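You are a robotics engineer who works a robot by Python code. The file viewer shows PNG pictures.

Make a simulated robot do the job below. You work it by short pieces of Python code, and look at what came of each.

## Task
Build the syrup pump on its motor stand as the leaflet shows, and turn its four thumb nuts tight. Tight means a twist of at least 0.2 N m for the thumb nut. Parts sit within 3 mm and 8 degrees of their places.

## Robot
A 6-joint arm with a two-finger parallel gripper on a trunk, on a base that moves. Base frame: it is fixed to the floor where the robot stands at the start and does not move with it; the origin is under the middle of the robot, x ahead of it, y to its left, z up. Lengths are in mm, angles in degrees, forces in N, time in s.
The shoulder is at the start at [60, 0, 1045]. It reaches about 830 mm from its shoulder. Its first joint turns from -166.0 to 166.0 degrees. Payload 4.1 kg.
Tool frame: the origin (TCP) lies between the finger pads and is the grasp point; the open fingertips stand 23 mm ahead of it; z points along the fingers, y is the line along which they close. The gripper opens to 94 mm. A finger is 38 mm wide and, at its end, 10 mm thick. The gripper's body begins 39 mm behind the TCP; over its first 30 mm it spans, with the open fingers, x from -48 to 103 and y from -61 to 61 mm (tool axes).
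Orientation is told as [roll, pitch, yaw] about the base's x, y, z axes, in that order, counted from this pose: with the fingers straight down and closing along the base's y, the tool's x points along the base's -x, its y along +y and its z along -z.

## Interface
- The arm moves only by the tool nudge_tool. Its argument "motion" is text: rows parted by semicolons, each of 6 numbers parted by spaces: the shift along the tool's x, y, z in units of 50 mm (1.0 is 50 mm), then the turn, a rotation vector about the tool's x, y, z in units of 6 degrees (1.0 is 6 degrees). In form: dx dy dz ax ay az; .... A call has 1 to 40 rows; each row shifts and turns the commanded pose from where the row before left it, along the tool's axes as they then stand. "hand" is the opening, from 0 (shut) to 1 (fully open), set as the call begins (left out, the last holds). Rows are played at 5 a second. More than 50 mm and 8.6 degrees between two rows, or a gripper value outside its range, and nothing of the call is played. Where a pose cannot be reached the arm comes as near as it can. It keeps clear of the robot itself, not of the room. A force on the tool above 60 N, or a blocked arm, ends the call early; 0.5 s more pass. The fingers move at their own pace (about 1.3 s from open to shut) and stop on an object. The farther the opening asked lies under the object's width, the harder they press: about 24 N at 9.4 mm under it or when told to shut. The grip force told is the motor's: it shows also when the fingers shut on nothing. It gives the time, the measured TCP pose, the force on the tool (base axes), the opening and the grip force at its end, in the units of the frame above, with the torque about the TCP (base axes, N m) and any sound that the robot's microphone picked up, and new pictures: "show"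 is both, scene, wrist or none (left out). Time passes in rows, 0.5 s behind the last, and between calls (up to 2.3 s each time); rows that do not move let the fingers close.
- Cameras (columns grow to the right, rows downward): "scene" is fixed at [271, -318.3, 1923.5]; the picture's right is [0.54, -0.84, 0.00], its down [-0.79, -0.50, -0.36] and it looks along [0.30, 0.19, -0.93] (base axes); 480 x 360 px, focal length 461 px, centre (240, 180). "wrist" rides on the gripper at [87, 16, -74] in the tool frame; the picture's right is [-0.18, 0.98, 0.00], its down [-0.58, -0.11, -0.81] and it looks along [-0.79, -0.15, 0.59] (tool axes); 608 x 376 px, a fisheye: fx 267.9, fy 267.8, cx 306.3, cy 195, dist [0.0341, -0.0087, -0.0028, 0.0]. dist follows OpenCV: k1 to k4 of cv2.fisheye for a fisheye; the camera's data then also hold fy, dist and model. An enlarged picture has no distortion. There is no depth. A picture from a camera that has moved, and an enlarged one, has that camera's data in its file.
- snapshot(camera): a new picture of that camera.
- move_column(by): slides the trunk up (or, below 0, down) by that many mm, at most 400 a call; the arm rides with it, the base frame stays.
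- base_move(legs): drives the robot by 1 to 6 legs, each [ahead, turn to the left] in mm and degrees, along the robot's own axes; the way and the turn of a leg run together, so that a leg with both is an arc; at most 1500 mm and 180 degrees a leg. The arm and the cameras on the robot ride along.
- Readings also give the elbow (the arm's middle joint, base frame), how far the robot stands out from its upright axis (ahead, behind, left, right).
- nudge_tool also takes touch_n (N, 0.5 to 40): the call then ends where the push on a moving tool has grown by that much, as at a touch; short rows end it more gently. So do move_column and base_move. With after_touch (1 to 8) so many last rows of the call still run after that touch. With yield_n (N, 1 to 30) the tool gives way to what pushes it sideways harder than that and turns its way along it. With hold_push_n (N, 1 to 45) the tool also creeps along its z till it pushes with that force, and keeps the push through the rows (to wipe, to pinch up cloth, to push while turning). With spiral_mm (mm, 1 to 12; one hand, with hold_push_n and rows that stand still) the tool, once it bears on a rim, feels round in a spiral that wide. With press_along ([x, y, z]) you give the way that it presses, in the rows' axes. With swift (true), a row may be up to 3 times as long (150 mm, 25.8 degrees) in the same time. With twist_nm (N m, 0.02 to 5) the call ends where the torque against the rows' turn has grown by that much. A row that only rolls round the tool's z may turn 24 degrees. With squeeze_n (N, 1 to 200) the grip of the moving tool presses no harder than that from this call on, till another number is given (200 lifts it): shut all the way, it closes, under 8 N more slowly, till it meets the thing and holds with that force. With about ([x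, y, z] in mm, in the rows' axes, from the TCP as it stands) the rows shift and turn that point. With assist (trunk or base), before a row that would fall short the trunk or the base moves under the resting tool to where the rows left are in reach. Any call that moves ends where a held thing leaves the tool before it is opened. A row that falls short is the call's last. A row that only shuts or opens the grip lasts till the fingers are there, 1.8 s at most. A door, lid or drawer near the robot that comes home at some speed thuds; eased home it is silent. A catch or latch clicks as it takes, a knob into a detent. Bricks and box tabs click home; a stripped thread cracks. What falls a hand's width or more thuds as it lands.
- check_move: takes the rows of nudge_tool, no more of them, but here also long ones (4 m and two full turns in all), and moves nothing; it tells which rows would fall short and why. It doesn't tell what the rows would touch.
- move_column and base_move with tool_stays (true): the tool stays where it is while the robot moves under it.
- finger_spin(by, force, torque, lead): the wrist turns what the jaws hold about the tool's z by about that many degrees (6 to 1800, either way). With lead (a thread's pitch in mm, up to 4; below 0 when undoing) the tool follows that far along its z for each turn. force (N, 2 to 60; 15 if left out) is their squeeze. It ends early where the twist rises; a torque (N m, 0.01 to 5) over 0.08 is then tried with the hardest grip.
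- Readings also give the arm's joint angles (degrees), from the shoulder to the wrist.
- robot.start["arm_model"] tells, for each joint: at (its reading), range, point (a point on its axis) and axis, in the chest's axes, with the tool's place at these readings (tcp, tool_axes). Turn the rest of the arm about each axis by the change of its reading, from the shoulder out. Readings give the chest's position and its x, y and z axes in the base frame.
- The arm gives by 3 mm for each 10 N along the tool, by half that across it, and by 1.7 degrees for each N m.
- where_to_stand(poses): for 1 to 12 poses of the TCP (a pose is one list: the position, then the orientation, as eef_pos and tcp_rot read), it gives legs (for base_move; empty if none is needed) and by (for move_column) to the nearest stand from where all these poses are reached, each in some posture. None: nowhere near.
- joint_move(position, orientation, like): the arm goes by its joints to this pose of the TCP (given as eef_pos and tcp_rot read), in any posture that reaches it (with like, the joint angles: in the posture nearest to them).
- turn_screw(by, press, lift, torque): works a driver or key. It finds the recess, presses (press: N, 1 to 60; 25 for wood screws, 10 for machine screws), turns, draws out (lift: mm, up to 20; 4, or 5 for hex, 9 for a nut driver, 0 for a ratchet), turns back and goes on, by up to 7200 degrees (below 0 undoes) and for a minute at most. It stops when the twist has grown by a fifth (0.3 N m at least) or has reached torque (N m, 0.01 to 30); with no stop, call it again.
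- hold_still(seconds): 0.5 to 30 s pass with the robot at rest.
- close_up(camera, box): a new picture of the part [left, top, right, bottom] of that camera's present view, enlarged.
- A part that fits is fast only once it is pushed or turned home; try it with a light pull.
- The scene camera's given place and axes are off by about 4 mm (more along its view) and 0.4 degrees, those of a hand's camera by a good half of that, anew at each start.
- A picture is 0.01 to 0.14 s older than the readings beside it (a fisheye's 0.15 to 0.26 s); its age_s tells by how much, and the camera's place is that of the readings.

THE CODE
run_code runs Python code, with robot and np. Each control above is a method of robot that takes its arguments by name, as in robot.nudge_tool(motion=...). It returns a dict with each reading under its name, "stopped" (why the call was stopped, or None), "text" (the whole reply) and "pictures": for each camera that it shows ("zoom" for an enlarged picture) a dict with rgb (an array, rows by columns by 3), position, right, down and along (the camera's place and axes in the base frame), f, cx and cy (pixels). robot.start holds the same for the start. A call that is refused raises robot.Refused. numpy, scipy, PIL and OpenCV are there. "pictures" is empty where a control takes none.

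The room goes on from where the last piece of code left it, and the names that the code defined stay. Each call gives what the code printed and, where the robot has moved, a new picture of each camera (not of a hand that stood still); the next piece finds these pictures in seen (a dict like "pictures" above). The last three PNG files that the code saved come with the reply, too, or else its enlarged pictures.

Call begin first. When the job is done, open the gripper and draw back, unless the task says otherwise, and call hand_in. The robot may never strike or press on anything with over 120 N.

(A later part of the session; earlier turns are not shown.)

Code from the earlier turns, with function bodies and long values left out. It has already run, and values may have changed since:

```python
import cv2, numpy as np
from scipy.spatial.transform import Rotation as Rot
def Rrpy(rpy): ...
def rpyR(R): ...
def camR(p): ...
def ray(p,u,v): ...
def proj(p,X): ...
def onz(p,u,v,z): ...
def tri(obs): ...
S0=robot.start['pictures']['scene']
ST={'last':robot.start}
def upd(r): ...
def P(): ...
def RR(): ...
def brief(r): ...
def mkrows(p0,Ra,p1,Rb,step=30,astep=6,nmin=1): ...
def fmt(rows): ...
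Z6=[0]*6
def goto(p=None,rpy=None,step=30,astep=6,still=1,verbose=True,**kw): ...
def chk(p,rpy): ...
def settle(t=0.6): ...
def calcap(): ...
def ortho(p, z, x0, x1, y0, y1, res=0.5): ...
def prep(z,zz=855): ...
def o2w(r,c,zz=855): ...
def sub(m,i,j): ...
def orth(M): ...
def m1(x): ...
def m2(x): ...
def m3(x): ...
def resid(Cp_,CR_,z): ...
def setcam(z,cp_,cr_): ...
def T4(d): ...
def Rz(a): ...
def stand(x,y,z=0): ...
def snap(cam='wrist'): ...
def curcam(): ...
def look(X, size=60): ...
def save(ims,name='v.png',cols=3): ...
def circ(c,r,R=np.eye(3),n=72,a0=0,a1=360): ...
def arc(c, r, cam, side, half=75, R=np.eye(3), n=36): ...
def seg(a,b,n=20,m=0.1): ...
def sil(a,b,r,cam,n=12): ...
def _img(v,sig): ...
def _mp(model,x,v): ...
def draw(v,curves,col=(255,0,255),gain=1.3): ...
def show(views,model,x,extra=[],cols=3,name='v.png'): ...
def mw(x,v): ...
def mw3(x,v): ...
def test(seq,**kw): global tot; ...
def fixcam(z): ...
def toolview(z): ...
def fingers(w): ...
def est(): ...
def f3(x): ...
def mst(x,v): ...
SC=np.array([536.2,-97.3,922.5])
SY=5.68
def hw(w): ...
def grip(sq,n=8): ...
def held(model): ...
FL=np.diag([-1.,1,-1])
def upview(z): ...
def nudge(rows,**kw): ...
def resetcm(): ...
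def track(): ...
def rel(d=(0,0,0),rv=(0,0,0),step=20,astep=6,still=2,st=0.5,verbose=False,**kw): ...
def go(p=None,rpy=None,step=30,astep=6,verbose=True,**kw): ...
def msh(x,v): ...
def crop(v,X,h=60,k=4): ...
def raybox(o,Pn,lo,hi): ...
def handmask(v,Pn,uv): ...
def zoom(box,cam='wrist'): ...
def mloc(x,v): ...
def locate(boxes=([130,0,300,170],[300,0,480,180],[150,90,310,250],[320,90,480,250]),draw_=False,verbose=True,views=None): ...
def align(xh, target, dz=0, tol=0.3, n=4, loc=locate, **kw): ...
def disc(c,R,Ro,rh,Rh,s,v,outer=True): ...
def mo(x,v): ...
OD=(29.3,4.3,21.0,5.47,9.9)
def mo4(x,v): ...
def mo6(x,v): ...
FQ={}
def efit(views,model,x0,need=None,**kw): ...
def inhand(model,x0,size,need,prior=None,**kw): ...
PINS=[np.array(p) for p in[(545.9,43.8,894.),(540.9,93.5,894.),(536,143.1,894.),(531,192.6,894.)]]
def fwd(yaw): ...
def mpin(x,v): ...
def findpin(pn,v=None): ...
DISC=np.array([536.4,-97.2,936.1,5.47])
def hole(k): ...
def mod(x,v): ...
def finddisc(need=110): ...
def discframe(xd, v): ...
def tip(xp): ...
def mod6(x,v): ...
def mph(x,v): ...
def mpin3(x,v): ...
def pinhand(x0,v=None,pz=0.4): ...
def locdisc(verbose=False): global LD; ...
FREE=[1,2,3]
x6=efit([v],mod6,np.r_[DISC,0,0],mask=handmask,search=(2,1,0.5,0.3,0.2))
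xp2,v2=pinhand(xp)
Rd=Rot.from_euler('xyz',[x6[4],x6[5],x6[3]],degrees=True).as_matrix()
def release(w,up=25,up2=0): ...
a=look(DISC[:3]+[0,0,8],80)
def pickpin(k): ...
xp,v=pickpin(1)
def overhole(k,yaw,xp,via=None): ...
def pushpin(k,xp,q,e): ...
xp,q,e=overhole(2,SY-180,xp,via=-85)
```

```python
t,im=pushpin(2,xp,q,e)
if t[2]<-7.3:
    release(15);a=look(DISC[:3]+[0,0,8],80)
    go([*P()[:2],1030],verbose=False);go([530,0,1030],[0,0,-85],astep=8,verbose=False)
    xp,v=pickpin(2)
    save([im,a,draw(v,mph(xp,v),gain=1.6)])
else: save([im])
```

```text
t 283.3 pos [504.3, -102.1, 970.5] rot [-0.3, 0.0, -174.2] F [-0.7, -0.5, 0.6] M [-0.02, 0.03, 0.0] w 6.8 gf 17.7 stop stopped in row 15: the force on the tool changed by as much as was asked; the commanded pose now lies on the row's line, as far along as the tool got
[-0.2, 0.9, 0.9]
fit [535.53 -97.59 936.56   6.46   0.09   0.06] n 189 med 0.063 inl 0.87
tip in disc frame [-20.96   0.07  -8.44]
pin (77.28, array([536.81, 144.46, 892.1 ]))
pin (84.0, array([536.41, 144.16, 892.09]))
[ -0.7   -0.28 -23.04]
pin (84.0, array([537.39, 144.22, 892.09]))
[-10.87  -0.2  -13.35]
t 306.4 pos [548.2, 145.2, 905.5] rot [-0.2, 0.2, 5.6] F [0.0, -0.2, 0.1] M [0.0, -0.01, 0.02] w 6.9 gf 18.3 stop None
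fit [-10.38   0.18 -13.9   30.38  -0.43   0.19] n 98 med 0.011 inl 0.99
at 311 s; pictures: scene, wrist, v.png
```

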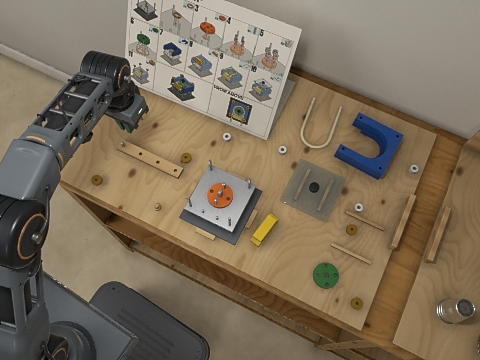

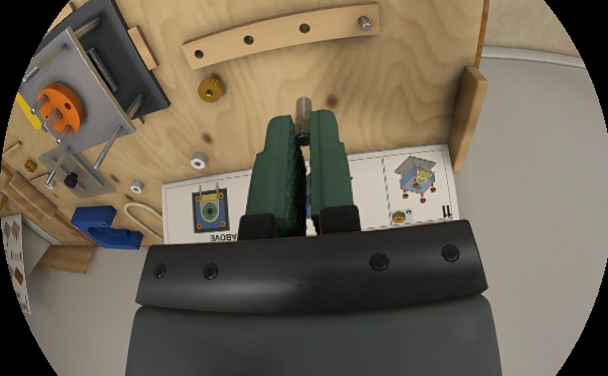

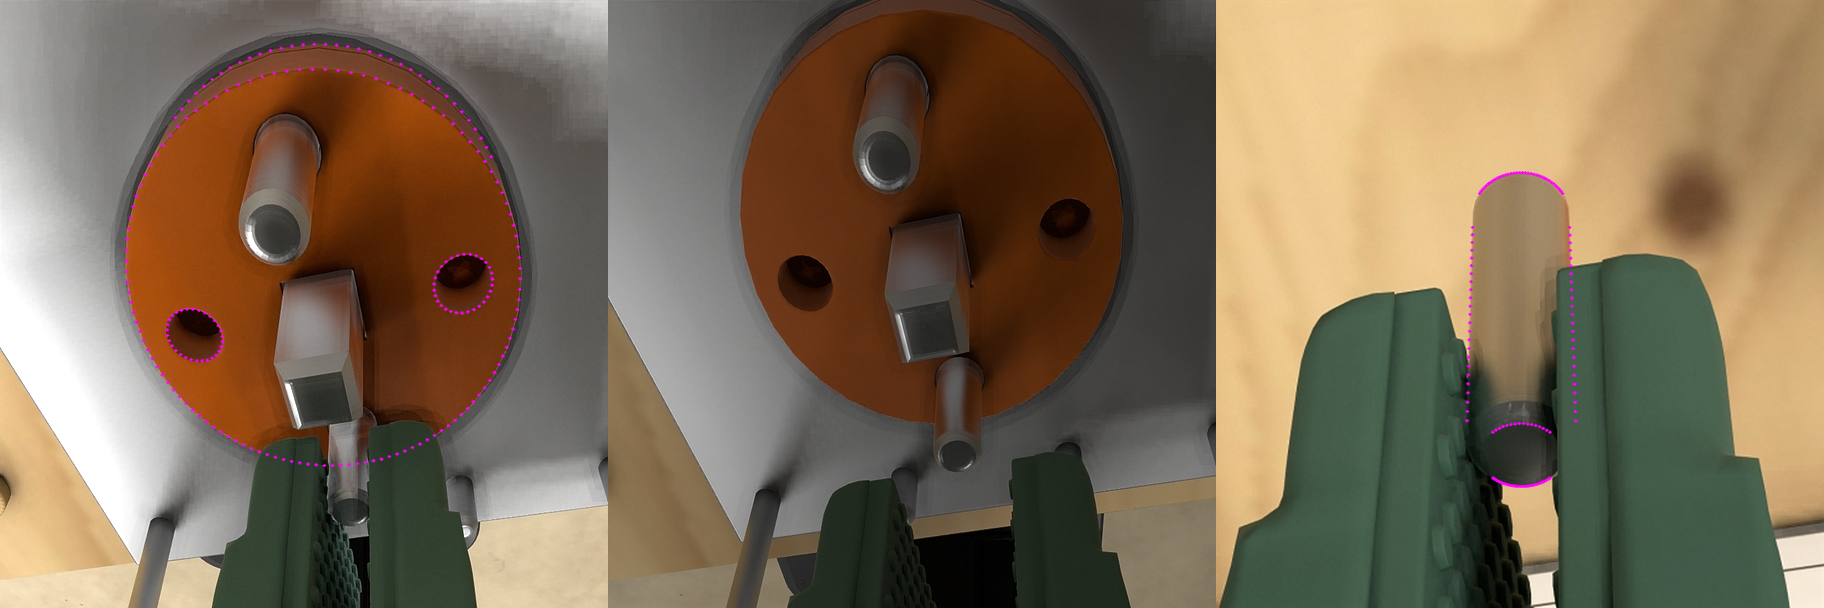

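```python
DISC[3]=6.3
xp,q,e=overhole(1,SY+90,xp)
a=draw(LD[1],mod(*LD),gain=1.6)
t,im=pushpin(1,xp,q,e)
if t[2]<-7.3:
    release(15);b=look(DISC[:3]+[0,0,8],80)
    xp,v=pickpin(3)
    save([a,im,b,draw(v,mph(xp,v),gain=1.6)],cols=2)
else: save([a,im])
```

```text
t 316.1 pos [533.2, -66.1, 990.8] rot [0.0, 0.1, 95.6] F [0.7, -0.1, 0.1] M [0.02, 0.05, -0.01] w 6.9 gf 18.1 stop None
fit [-10.49   0.18 -13.69  30.37  -0.21   0.24] n 97 med 0.015 inl 0.99
held at [534.19 -75.96 945.38] err [-0.09 -0.37] rpy [-0.01  0.09 95.39]
held at [533.96 -75.91 939.75] err [ 0.13 -0.42] rpy [-0.08  0.04 95.79]
held at [533.75 -77.26 939.72] err [0.35 0.93] rpy [-0.08  0.05 95.6 ]
held at [534.02 -75.83 939.64] err [ 0.07 -0.5 ] rpy [-0.17  0.03 95.7 ]
t 324.3 pos [533.2, -66.5, 973.0] rot [-0.2, 0.1, 95.7] F [-0.2, 0.0, 1.3] M [0.02, 0.0, -0.03] w 6.9 gf 18.2 stop stopped in row 16: the force on the tool changed by as much as was asked; the commanded pose now lies on the row's line, as far along as the tool got
[-0.4, 0.3, 0.5]
fit [535.86 -97.89 937.32   5.69  -0.65   0.19] n 155 med 0.058 inl 0.84
tip in disc frame [-0.12 21.2  -8.32]
pin (79.67999999999999, array([532.57, 193.21, 892.1 ]))
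pin (81.34, array([532.13, 193.91, 892.1 ]))
[ -0.31   0.51 -23.68]
pin (84.0, array([532.9 , 193.95, 892.1 ]))
[-11.54   0.02 -12.49]
t 342.8 pos [544.3, 195.0, 903.8] rot [-0.1, 0.0, 5.7] F [-0.3, 0.3, 0.9] M [0.03, 0.01, 0.0] w 6.9 gf 17.4 stop None
fit [-10.96   0.18 -13.03  30.39  -0.27   0.27] n 98 med 0.016 inl 0.99
at 347 s; pictures: scene, wrist, v.png
```

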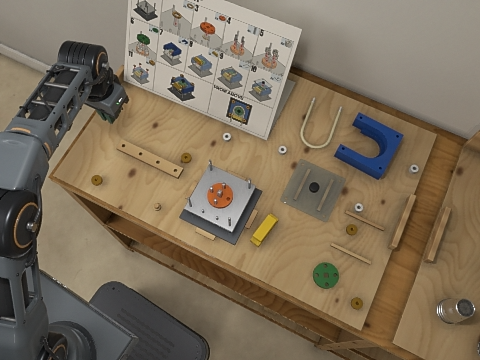

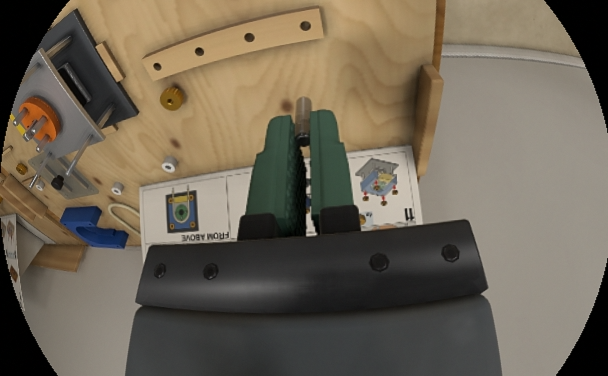

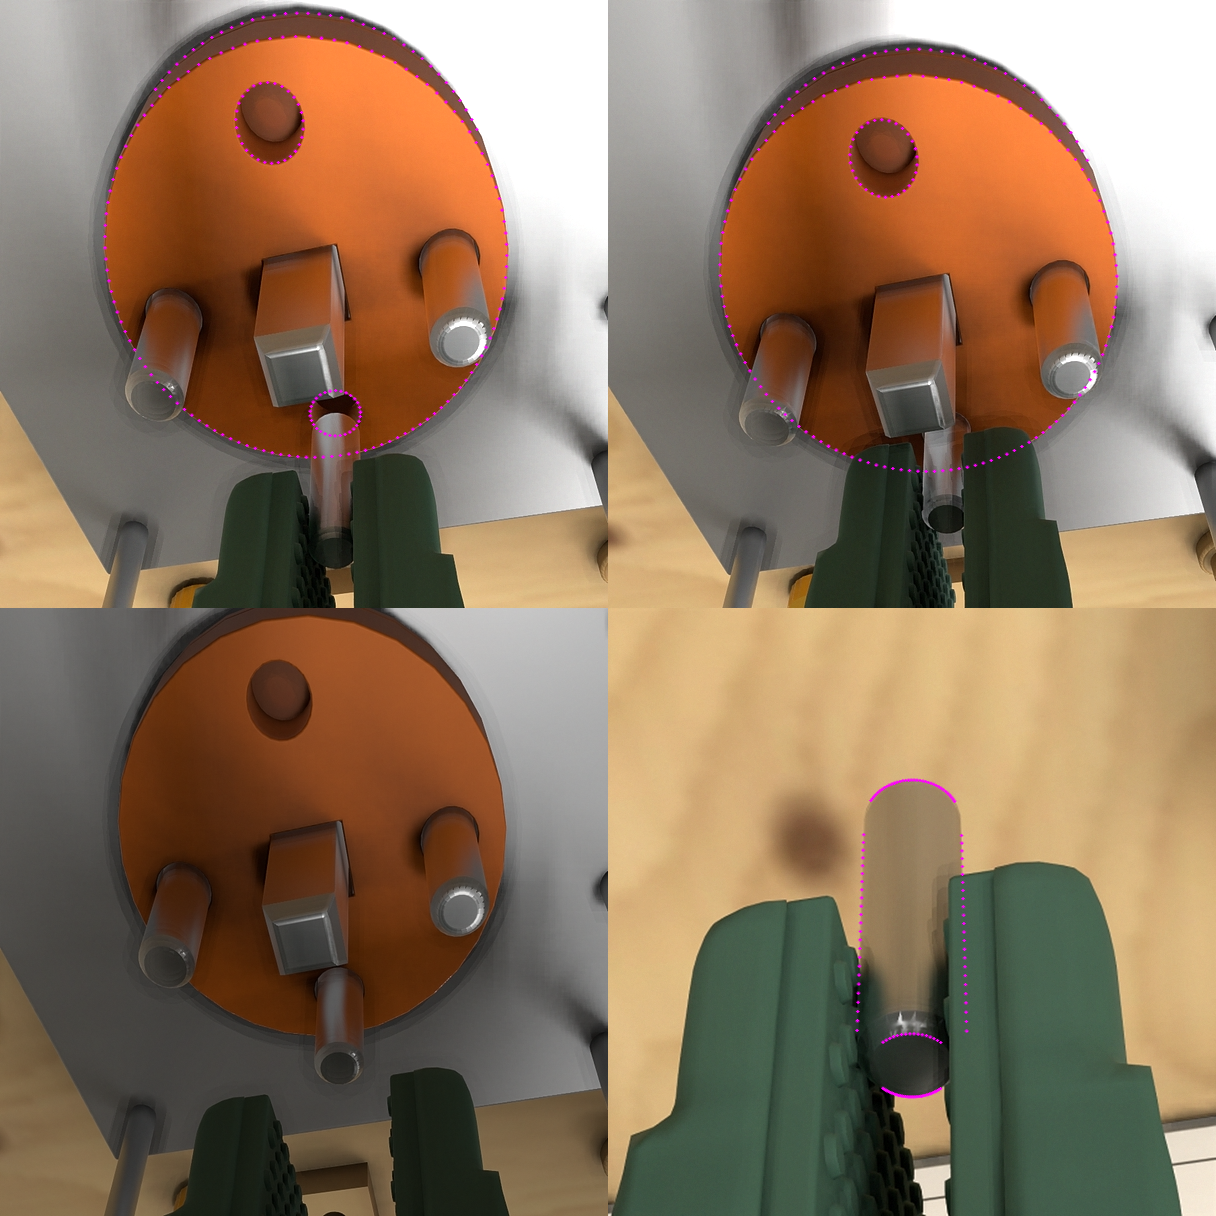

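```python
DISC[3]=6.0
xp,q,e=overhole(3,SY-90,xp)
a=draw(LD[1],mod(*LD),gain=1.6)
t,im=pushpin(3,xp,q,e)
if t[2]<-7.3:
    release(15);b=look(DISC[:3]+[0,0,8],80)
    go([*P()[:2],1030],verbose=False)
    save([a,im,b])
else: save([a,im])
```

```text
t 352.8 pos [539.0, -128.9, 988.3] rot [0.0, -0.2, -84.3] F [0.7, 0.7, 0.1] M [0.0, 0.03, -0.01] w 6.9 gf 17.9 stop None
fit [-11.07   0.17 -12.94  30.37  -0.17   0.32] n 98 med 0.016 inl 0.99
held at [ 537.94 -118.64  944.29] err [0.66 0.56] rpy [ -0.    -0.17 -84.33]
Traceback (most recent call last):
  File "code55", line 8, in overhole
    q,e=align(tip(xp),hole(k),dz=-6,loc=locdisc,tol=0.4,n=3)
        ~~~~~^^^^^^^^^^^^^^^^^^^^^^^^^^^^^^^^^^^^^^^^^^^^^^^
  File "code31", line 5, in align
    p,R=loc(verbose=False,**kw);q=p+R@FL@np.array(xh[:3]);e=np.array(target[:2])-q[:2]
        ~~~^^^^^^^^^^^^^^^^^^^^
  File "code52", line 17, in locdisc
    v=look(DISC[:3],80);x=efit([v],mod,DISC,prior=[2,2,2,2],mask=handmask,need=90,search=(2,1,0.5,0.3),verbose=verbose);LD=(x,v)
                          ~~~~^^^^^^^^^^^^^^^^^^^^^^^^^^^^^^^^^^^^^^^^^^^^^^^^^^^^^^^^^^^^^^^^^^^^^^^^^^^^^^^^^^^^^^^^^
  File "code41", line 11, in efit
    show(views,model,x,cols=2);raise RuntimeError('bad fit '+s)
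                               ^^^^^^^^^^^^^^^^^^^^^^^^^^^^^^^^
RuntimeError: bad fit fit [536.29 -97.83 938.15   5.67] n 131 med 0.083 inl 0.66
at 354 s; pictures: scene, wrist, v.png
```

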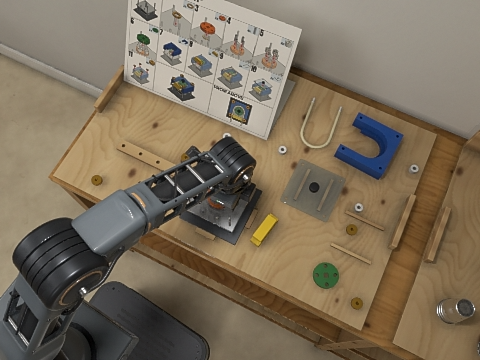

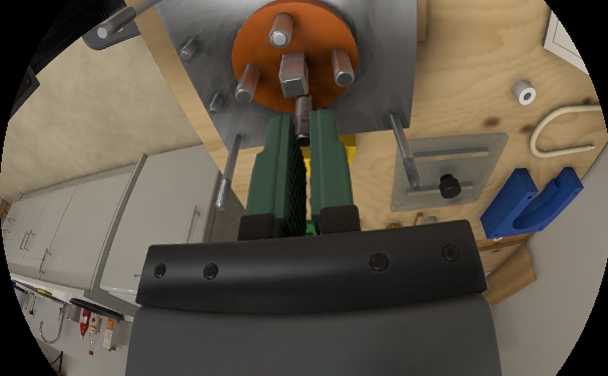

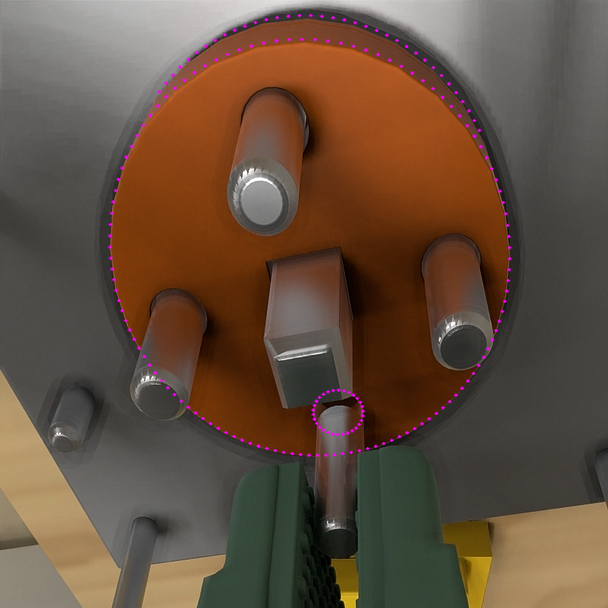

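```python
def mod6(x,v):
    R=Rot.from_euler('xyz',[x[4],x[5],x[3]],degrees=True).as_matrix();c=x[:3];cs=[circ(c,OD[0],R,120)]
    for k in range(4):
        h=c+21*R@fwd(90*k)
        cs.append(circ(h,OD[1],R,30) if k in FREE else arc(h,OD[1],v,1,80,R,20))
    return cs
def mod(x,v): return mod6(np.r_[x,0,0],v)
def mfit(views,model,x0,starts,need,verbose=True,**kw):
    best=None
    for s in starts:
        x=np.array(x0,float);x[:len(s)]+=s
        x=efit(views,model,x,verbose=False,**kw);sc=FQ['n']*FQ['inl']
        if best is None or sc>best[0]: best=(sc,x,dict(FQ))
    if verbose: print('best',best[1],best[2])
    if best[0]<need or best[2]['inl']<0.55: show(views,model,best[1],cols=2);raise RuntimeError('bad fit %s'%(best,))
    return best[1]
ST5=[(0,0,0),(.7,0,0),(-.7,0,0),(0,.7,0),(0,-.7,0)]
def locdisc(verbose=False):
    global LD
    v=look(DISC[:3],80);x=mfit([v],mod,DISC+[-.4,-.4,.8,0],ST5,90,prior=[2,2,2,2],mask=handmask,search=(1.5,0.8,0.5,0.3));LD=(x,v)
    return discframe(x,v)
q,e=align(tip(xp),hole(3),dz=0,loc=locdisc,tol=0.45,n=3)
save([draw(LD[1],mod(*LD),gain=1.6),look(hole(3)+[0,0,8],44)])
```

```text
best [536.18 -98.26 937.63   5.75] {'n': 193, 'med': 0.075, 'inl': 0.73}
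held at [ 538.97 -118.22  938.2 ] err [-0.38  0.14] rpy [ -0.02  -0.17 -84.04]
at 354 s; pictures: v.png
```

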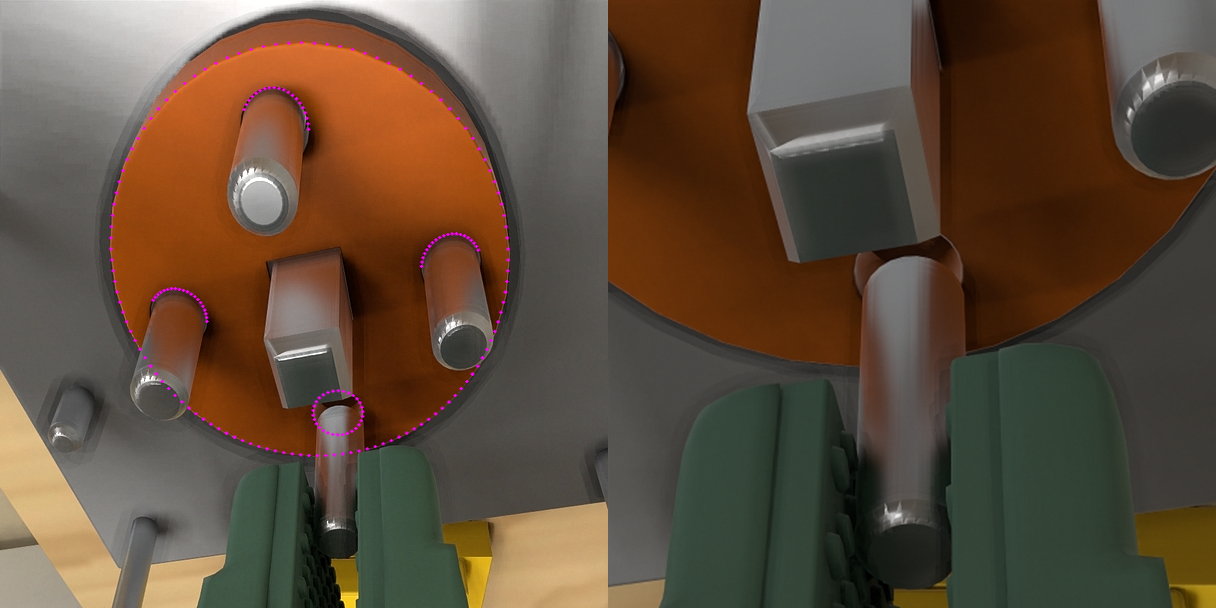

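```python
t,im=pushpin(3,xp,q,e)
if t[2]<-7.3:
    release(15);b=look(DISC[:3]+[0,0,8],80)
    go([*P()[:2],1030],verbose=False)
    go([520,-97,1040],[0,0,SY],astep=8)
    save([im,b,look(DISC[:3]+[0,0,8],80)])
else: save([im])
for n,u,v_,z in[('r1',227,136.6,876),('r2',282.5,149.3,876),('r3',414.5,168.3,876),('r4',358.6,206.7,876),('hous',370,145,895),('tubebend',316,147,866)]: print(n,onz(S0,u,v_,z))
```

```text
t 358.6 pos [540.8, -128.1, 971.8] rot [0.0, -0.1, -84.3] F [0.3, -0.2, 0.2] M [0.05, 0.01, 0.02] w 6.9 gf 18.3 stop stopped in row 16: the force on the tool changed by as much as was asked; the commanded pose now lies on the row's line, as far along as the tool got
[0.0, -0.4, 0.5]
fit [536.3  -96.68 936.98   6.62   0.86  -0.14] n 157 med 0.074 inl 0.80
tip in disc frame [ -0.14 -21.23  -8.42]
t 369.1 pos [521.3, -96.4, 1038.0] rot [0.0, -0.4, 5.4] F [0.5, 0.9, 0.0] M [0.05, 0.03, 0.04] w 15.8 gf 0.1 stop None
r1 [691.2  -12.99 876.  ]
r2 [ 735.85 -149.15  876.  ]
r3 [ 865.3  -449.01  876.  ]
r4 [ 703.45 -378.3   876.  ]
hous [ 852.72 -328.08  895.  ]
tubebend [ 791.09 -215.72  866.  ]
at 369 s; pictures: scene, wrist, v.png
```

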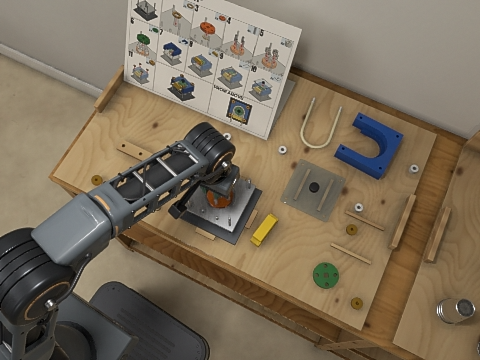

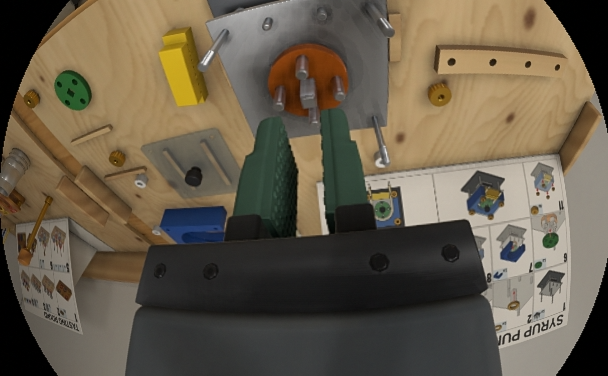

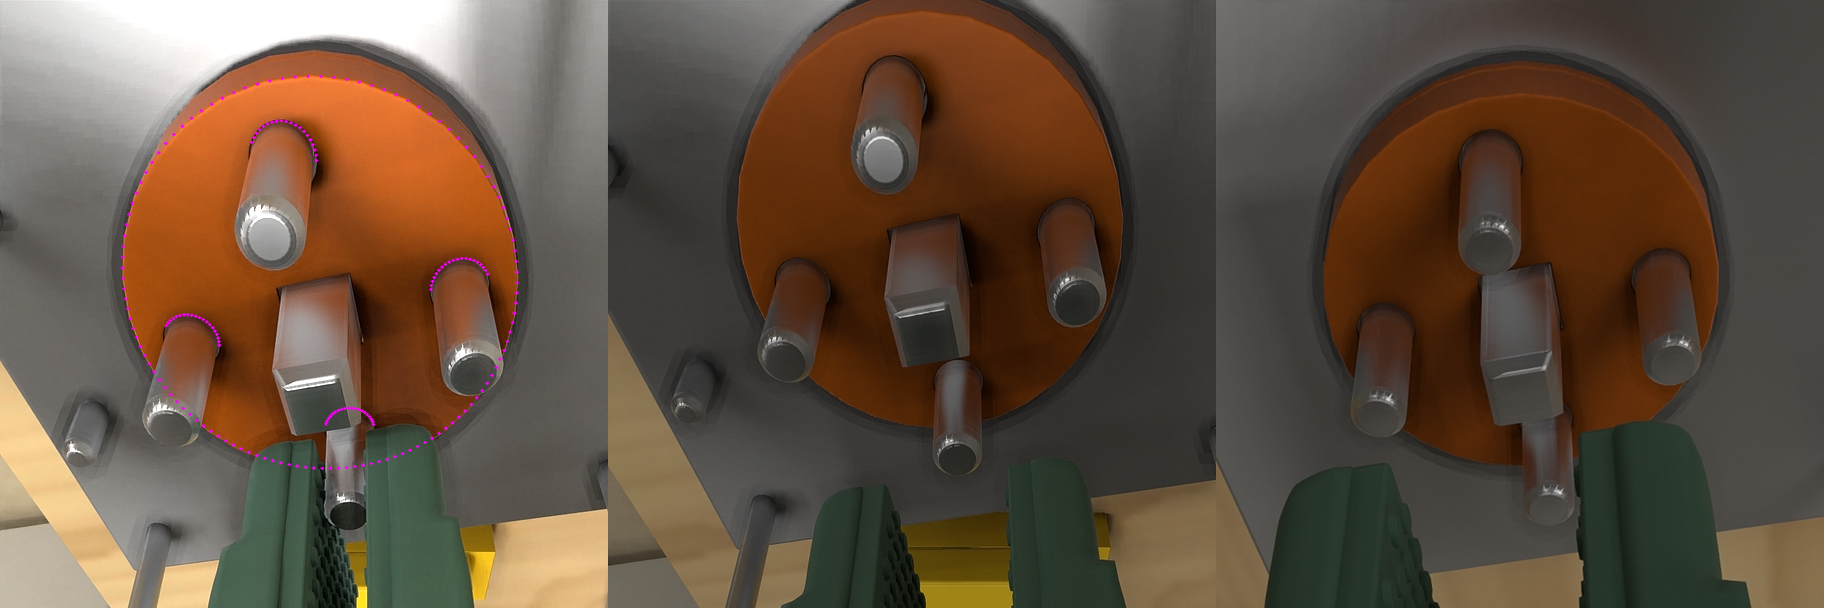

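```python
def ws(ps): 
    r=robot.where_to_stand(poses=ps);print(r['text'].replace('\n',' | '));return r
print(chk([691,-13,886,],[0,0,SY]),chk([702,-12,886,],[0,0,SY]))
st=[536,-97,1000,0,0,SY]
ws([[865,-449,887,0,0,0]])
ws([[865,-449,887,0,0,0],st,[853,-328,920,0,0,0]])
ws([[853,-328,920,0,0,0],st,[791,-216,886,0,0,0],[736,-149,887,0,0,0],[691,-13,887,0,0,0]])
s=snap('scene')
for u,v_ in[(51,179),(362,330),(49,181),(200,262),(390,345)]: print(onz(s,u,v_,862),onz(s,u,v_,850))
a=zoom([0,150,280,360],'scene');b=zoom([200,150,480,360],'scene');save([a,b])
```

```text
every row is in reach every row is in reach
legs: None | by: None
legs: None | by: None
legs: None | by: None
[366.75 294.55 862.  ] [367.84 301.48 850.  ]
[ 460.18 -515.05  862.  ] [ 462.32 -517.27  850.  ]
[360.07 295.23 862.  ] [361.08 302.17 850.  ]
[ 393.69 -131.21  862.  ] [ 395.08 -129.1   850.  ]
[ 464.98 -580.43  862.  ] [ 467.17 -583.39  850.  ]
at 369 s; pictures: scene, wrist, v.png
```

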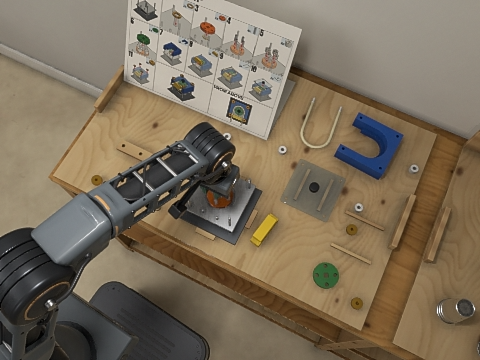

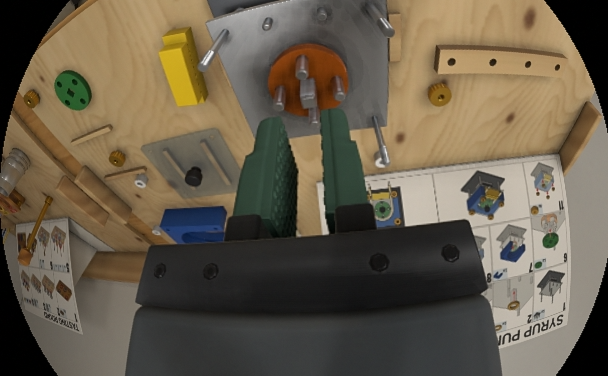

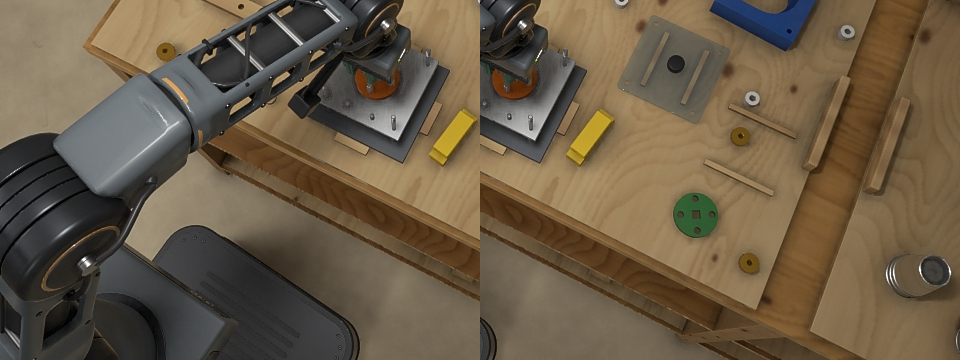

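```python
r1=np.array([688,-14,876.])
go([630,-60,1030],[0,0,40],hand=hw(34))
RA=[look(r1-[0,0,6],45)]
go([640,0,1030],[0,0,SY]);go([660,-14,950],[0,0,SY])
RA.append(look(r1-[0,0,6],45))
go([640,30,950],[0,0,-40])
RA.append(look(r1-[0,0,6],45))
save(RA)
```

```text
t 371.4 pos [631.8, -60.0, 1030.2] rot [0.1, -0.2, 40.2] F [0.4, -0.3, -0.9] M [0.0, -0.04, 0.03] w 33.9 gf 0.0 stop None
t 373.5 pos [641.5, -0.4, 1030.6] rot [-0.1, -0.1, 5.5] F [0.0, 0.3, 0.1] M [-0.04, 0.02, -0.02] w 33.9 gf 0.1 stop None
t 375.1 pos [661.1, -13.2, 949.6] rot [-0.2, -0.1, 5.7] F [0.2, -0.5, -0.8] M [0.03, 0.03, -0.02] w 33.9 gf 0.0 stop None
t 377.8 pos [640.4, 30.0, 949.8] rot [0.0, 0.2, -39.9] F [-0.5, -0.6, 0.3] M [0.01, 0.01, -0.01] w 33.9 gf 0.1 stop None
at 378 s; pictures: scene, wrist, v.png
```

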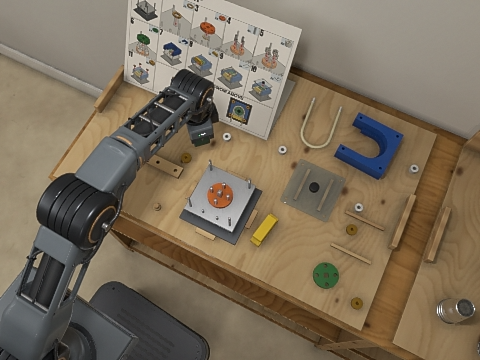

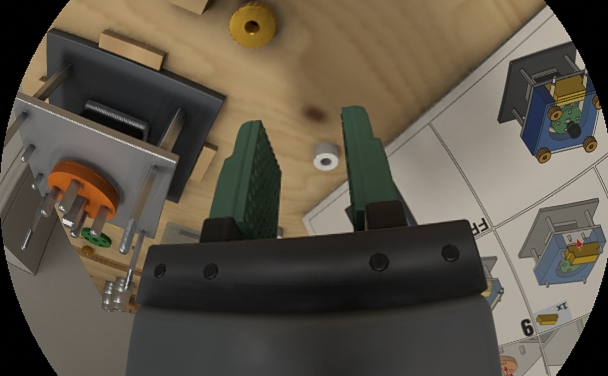

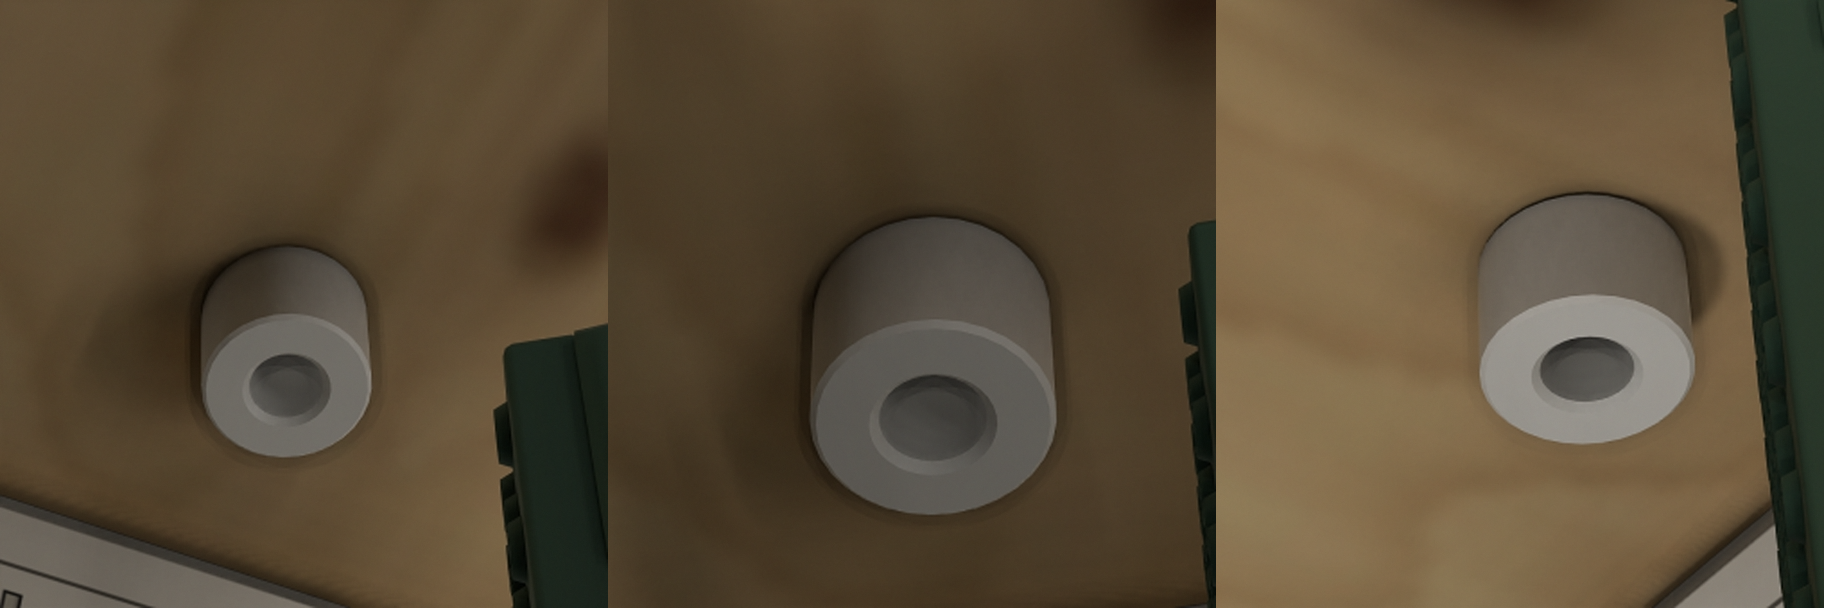

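```python
px=[(286,388),(933-608,421),(1587-1216,372)]
c,e=tri([(RA[i],*px[i]) for i in range(3)]);print(c,e)
def mrol(x,v,R=np.eye(3)):
    c=np.array(x[:3]);r,rt,ri,H=x[3:7];ax=R[:,2]
    return sil(c-1.5*ax,c-(H-1.5)*ax,r,v,14)+[arc(c,rt,v,-1,55,R),arc(c-0.6*ax,r,v,1,70,R),arc(c-(H-0.6)*ax,r,v,1,65,R),circ(c,ri,R,40)]
xs_=[]
for i in range(3):
    f=lambda x,v:mrol(np.r_[x[0],x[1],862+x[5],x[2:]],v)
    c=onz(RA[i],*px[i],876)
    x=efit([RA[i]],f,[c[0],c[1],10,9.4,5.2,14],search=(1,0.5,0.25,0.15),thr=0.6,mask=handmask);xs_.append(draw(RA[i],f(x,RA[i]),gain=1.6))
save(xs_)
```

```text
[693.96 -11.99 875.22] [0.25, 0.52, 0.33]
fit [693.8  -12.37  10.01   9.5    5.12  14.14] n 175 med 0.022 inl 0.97
fit [693.24 -11.58   9.96   9.49   5.15  14.14] n 173 med 0.021 inl 0.99
fit [693.49 -11.59   9.46  10.25   4.36  13.9 ] n 163 med 0.046 inl 0.79
at 378 s; pictures: v.png
```

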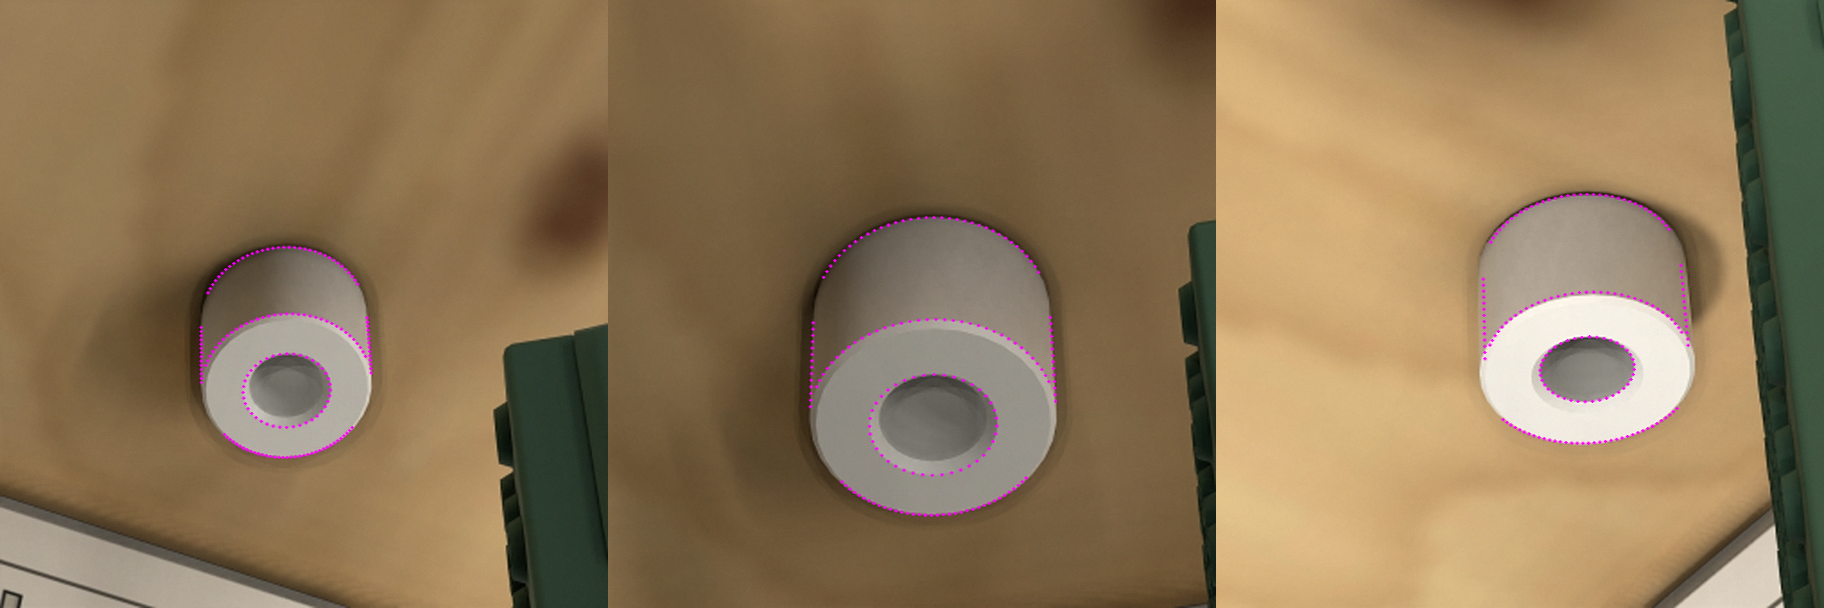

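```python
RD=(10.0,9.5,5.14,14.1)
def mr3(x,v): return mrol(np.r_[x[:3],RD],v)
def mr5(x,v): return mrol(np.r_[x[:3],RD],v,Rot.from_euler('xy',x[3:5],degrees=True).as_matrix())
ST9=[(a,b,0) for a in(0,1.2,-1.2) for b in(0,1.2,-1.2)]
def findrol(c,starts=ST9):
    v=look(c-[0,0,6],42)
    x=mfit([v],mr3,[c[0],c[1],876.1],starts,90,prior=[3,3,0.3],search=(1.2,0.6,0.3,0.15),thr=0.6,mask=handmask)
    return x,v
def pickrol(c,yaw,zs=950,off=11):
    t=c-off*fwd(yaw)
    go([t[0],t[1],zs],[0,0,yaw],hand=hw(32),verbose=False)
    go([t[0],t[1],912],[0,0,yaw],verbose=False)
    x,v=findrol(c);d=x-off*fwd(yaw)-v['tp2']
    rel([d[0],d[1],-8],step=5);track()
    x,v=findrol(x,ST5);d=x-off*fwd(yaw)-v['tp2'];print(d)
    r=rel([d[0],d[1],d[2]+14],step=3,touch_n=3);track()
    if r['stopped']: raise RuntimeError('touch')
    x,v=findrol(x,ST5);o=Rz(yaw).T@(x-v['tp2']);print(o)
    if abs(o[1])>1.5 or abs(o[0]-off)>2: raise RuntimeError('off')
    r=grip(14)
    if not 17<r['gripper_width']<21: raise RuntimeError('grip')
    r=rel([0,0,20],step=5)
    return rolhand([o[0],0.15,o[2],0,0])
def rolhand(x0):
    v=upview(look(P()+RR()@FL@(np.array(x0[:3])-[0,0,7]),42))
    x=mfit([v],mr5,[x0[0],0.15,x0[2],0,0],[(0,0,0),(.7,0,0),(-.7,0,0)],80,prior=[2,0.15,0.4,0.5,1],search=(1.0,0.5,0.3,0.15),thr=0.6,mask=handmask)
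    return x,v
r1=np.array([693.5,-11.9,876.1])
xr,v=pickrol(r1,SY)
show([v],mr5,xr)
```

```text
best [694.07 -11.61 876.4 ] {'n': 171, 'med': 0.033, 'inl': 0.98}
best [693.47 -12.17 876.23] {'n': 175, 'med': 0.027, 'inl': 0.99}
[ -0.29   0.42 -27.66]
best [693.52 -13.11 875.54] {'n': 174, 'med': 0.026, 'inl': 1.0}
[ 11.25   0.14 -14.3 ]
t 387.6 pos [682.7, -14.8, 889.8] rot [-0.1, 0.1, 5.6] F [0.7, -0.1, 0.4] M [-0.02, 0.0, -0.02] w 19.3 gf 12.7 stop None
best [ 11.08   0.21 -13.95   0.18   0.36] {'n': 142, 'med': 0.016, 'inl': 0.95}
at 389 s; pictures: scene, wrist, v.png
```

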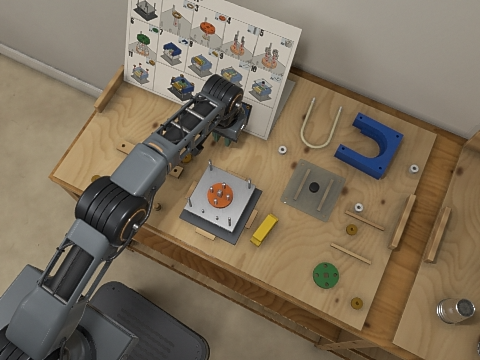

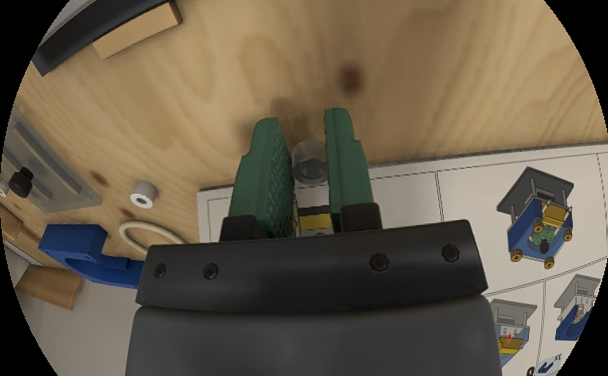

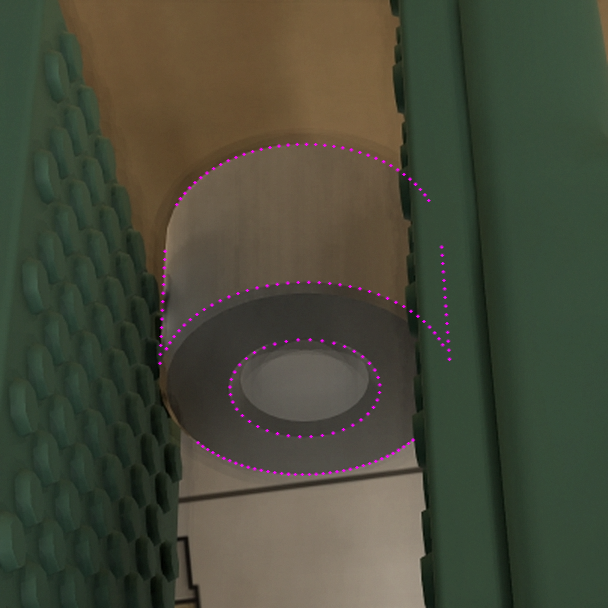

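```python
PO=np.zeros((4,2));ROL=[]
def ptop(x,k,o): return x[:3]+21*fwd(x[3]+90*k)+Rz(x[3])@[o[0],o[1],22.0]
def mrot(x,v):
    c=x[:3];cs=[circ(c,OD[0],np.eye(3),140)]
    for k in range(4):
        h=c+21*fwd(x[3]+90*k);t=ptop(x,k,x[4+2*k:6+2*k]);ax=(t-h)/np.linalg.norm(t-h)
        if k not in ROL: cs.append(arc(h,OD[1],v,1,80,n=20))
        cs+=sil(t-2.5*ax,t-(7 if k in ROL else 19)*ax,3.99,v,6 if k in ROL else 14)+[arc(t,3.02,v,-1,50,n=14),arc(t,3.02,v,1,50,n=8)]
    return cs
OCC=[]
def raycyl(o,Pn,c,r,z0,z1):
    d=Pn-o;a=(d[:,:2]**2).sum(1);m=o[:2]-c[:2];b=d[:,:2]@m;cc=m@m-r*r;D=b*b-a*cc;s=np.sqrt(np.maximum(D,0))
    t0=(-b-s)/a;t1=(-b+s)/a;u0=(z1-o[2])/d[:,2];u1=(z0-o[2])/d[:,2]
    lo=np.maximum(t0,np.minimum(u0,u1));hi=np.minimum(t1,np.maximum(u0,u1))
    return (D>0)&(lo<hi)&(lo<0.97)
def rotmask(v,Pn,uv):
    ok=handmask(v,Pn,uv);o=v['position']
    for k in range(4):
        ok&=~raycyl(o,Pn,hole(k),4.3,936.5,958.5)
        if k in ROL: ok&=~raycyl(o,Pn,hole(k),10.5,936.5,950.7)
    ok&=~raycyl(o,Pn,SC,6.5,936,960.5)
    for c,r,h in OCC:
        w=v['tp2']+v['tR2']@FL@np.array(c);ok&=~raycyl(o,Pn,w,r+0.4,w[2]-h,w[2])
    return ok
def locrot(verbose=False,po=0.1,need=90):
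    global LD,PO
    v=look(DISC[:3]+[0,0,8],84)
    x=mfit([v],mrot,np.r_[DISC+[-.3,-.3,.6,0],PO.ravel()],ST5,need,prior=[2,2,2,2]+[po]*8,mask=rotmask,search=(1.5,0.8,0.4,0.25),thr=0.8,verbose=verbose);LD=(x,v)
    if po>0.3: PO=x[4:].reshape(4,2).copy()
    return discframe(x,v)
def rtip(xr): return np.array(xr[:3])-Rot.from_euler('xy',xr[3:5],degrees=True).as_matrix()[:,2]*14.1
def overpin(k,yaw,xr,via=None):
    global OCC
    t=hole(k)+[0,0,22]-Rz(yaw)@rtip(xr)
    if via is not None: go([t[0],t[1],1025],[0,0,via],verbose=False,astep=8)
    go([t[0],t[1],1025],[0,0,yaw],verbose=False,astep=8)
    go([t[0],t[1],t[2]+20],[0,0,yaw],step=15)
    xr,v=rolhand(xr);OCC=[(xr[:3],10,14.1)]
    locrot(True,po=1.0);print(PO);im=draw(LD[1],mrot(*LD),gain=1.6)
    return xr,im
go([660,-14,1025],verbose=False)
xr,im=overpin(2,SY,xr)
save([im])
```

```text
t 395.0 pos [504.1, -100.8, 1005.4] rot [0.0, 0.0, 5.8] F [0.5, -0.2, -0.2] M [-0.01, 0.01, -0.01] w 19.3 gf 13.4 stop None
best [ 11.07   0.22 -13.94   0.17   0.4 ] {'n': 140, 'med': 0.017, 'inl': 0.97}
best [535.85 -97.59 936.66   6.69   0.    -0.     0.    -0.     0.38  -0.01   0.09   0.31] {'n': 135, 'med': 0.031, 'inl': 0.99}
[[ 0.   -0.  ]
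 [ 0.   -0.  ]
 [ 0.38 -0.01]
 [ 0.09  0.31]]
at 395 s; pictures: scene, wrist, v.png
```

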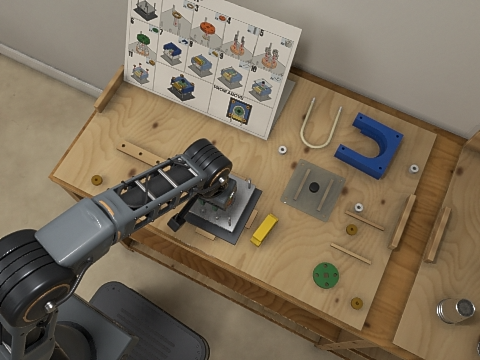

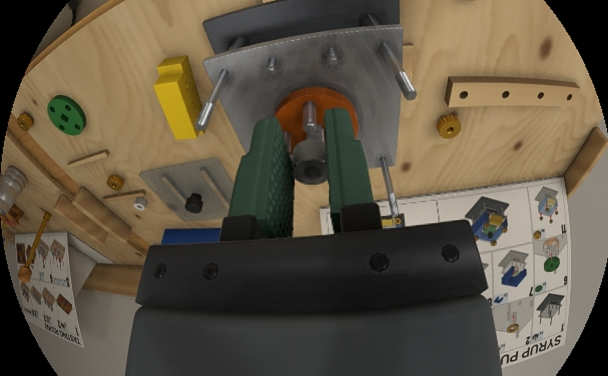

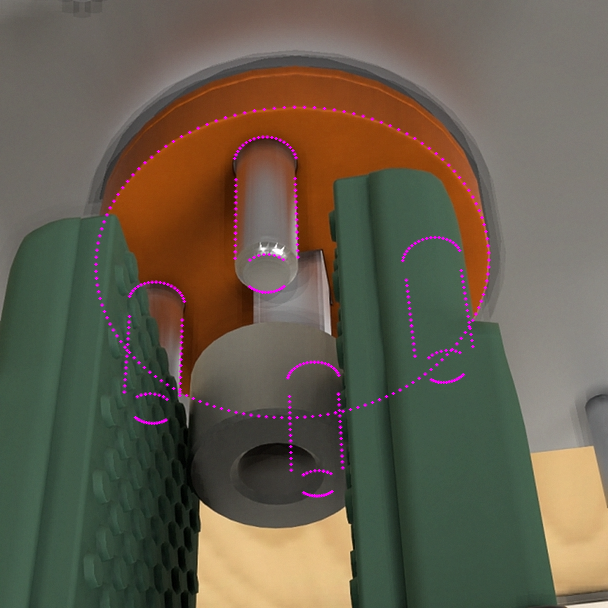

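```python
def putrol(k,xr):
    tgt=ptop(DISC,k,PO[k])
    q,e=align(rtip(xr),tgt,dz=-17,loc=lambda verbose:locrot(need=60),tol=0.45,n=3)
    a=draw(LD[1],mrot(*LD),gain=1.6)
    if np.linalg.norm(e)>0.9: save([a]);raise RuntimeError('not aligned')
    rel([e[0]*.5,e[1]*.5,-1.5],step=1,st=0,still=0)
    r=rel([0,0,-30],step=1.0,touch_n=2.5,still=0)
    print(settle(1)['wrist_force'])
    p,R=est();z=(p+R@FL@rtip(xr))[2];print('roller bottom at',z)
    return z,a,look(hole(k)+[0,0,10],60)
z,a,b=putrol(2,xr)
if z<937.6:
    release(26,up=28);ROL.append(2);OCC=[];c=look(DISC[:3]+[0,0,8],80);go([*P()[:2],1030],verbose=False);save([a,b,c])
else: save([a,b])
```

```text
held at [515.98 -98.32 977.36] err [-0.09 -1.05] rpy [-0.02 -0.07  5.07]
held at [516.19 -99.77 959.83] err [-0.3  0.4] rpy [ 0.   -0.06  4.99]
held at [516.21 -99.77 959.79] err [-0.32  0.4 ] rpy [ 0.   -0.06  4.99]
held at [515.72 -98.94 959.63] err [ 0.17 -0.43] rpy [-0.02 -0.07  4.95]
t 405.4 pos [504.1, -102.0, 965.1] rot [0.0, 0.0, 5.8] F [-0.3, -0.7, 0.1] M [0.0, 0.02, 0.0] w 19.3 gf 13.0 stop stopped in row 25: the force on the tool changed by as much as was asked; the commanded pose now lies on the row's line, as far along as the tool got
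[0.0, 0.4, -0.2]
roller bottom at 936.7796851862913
at 413 s; pictures: scene, wrist, v.png
```

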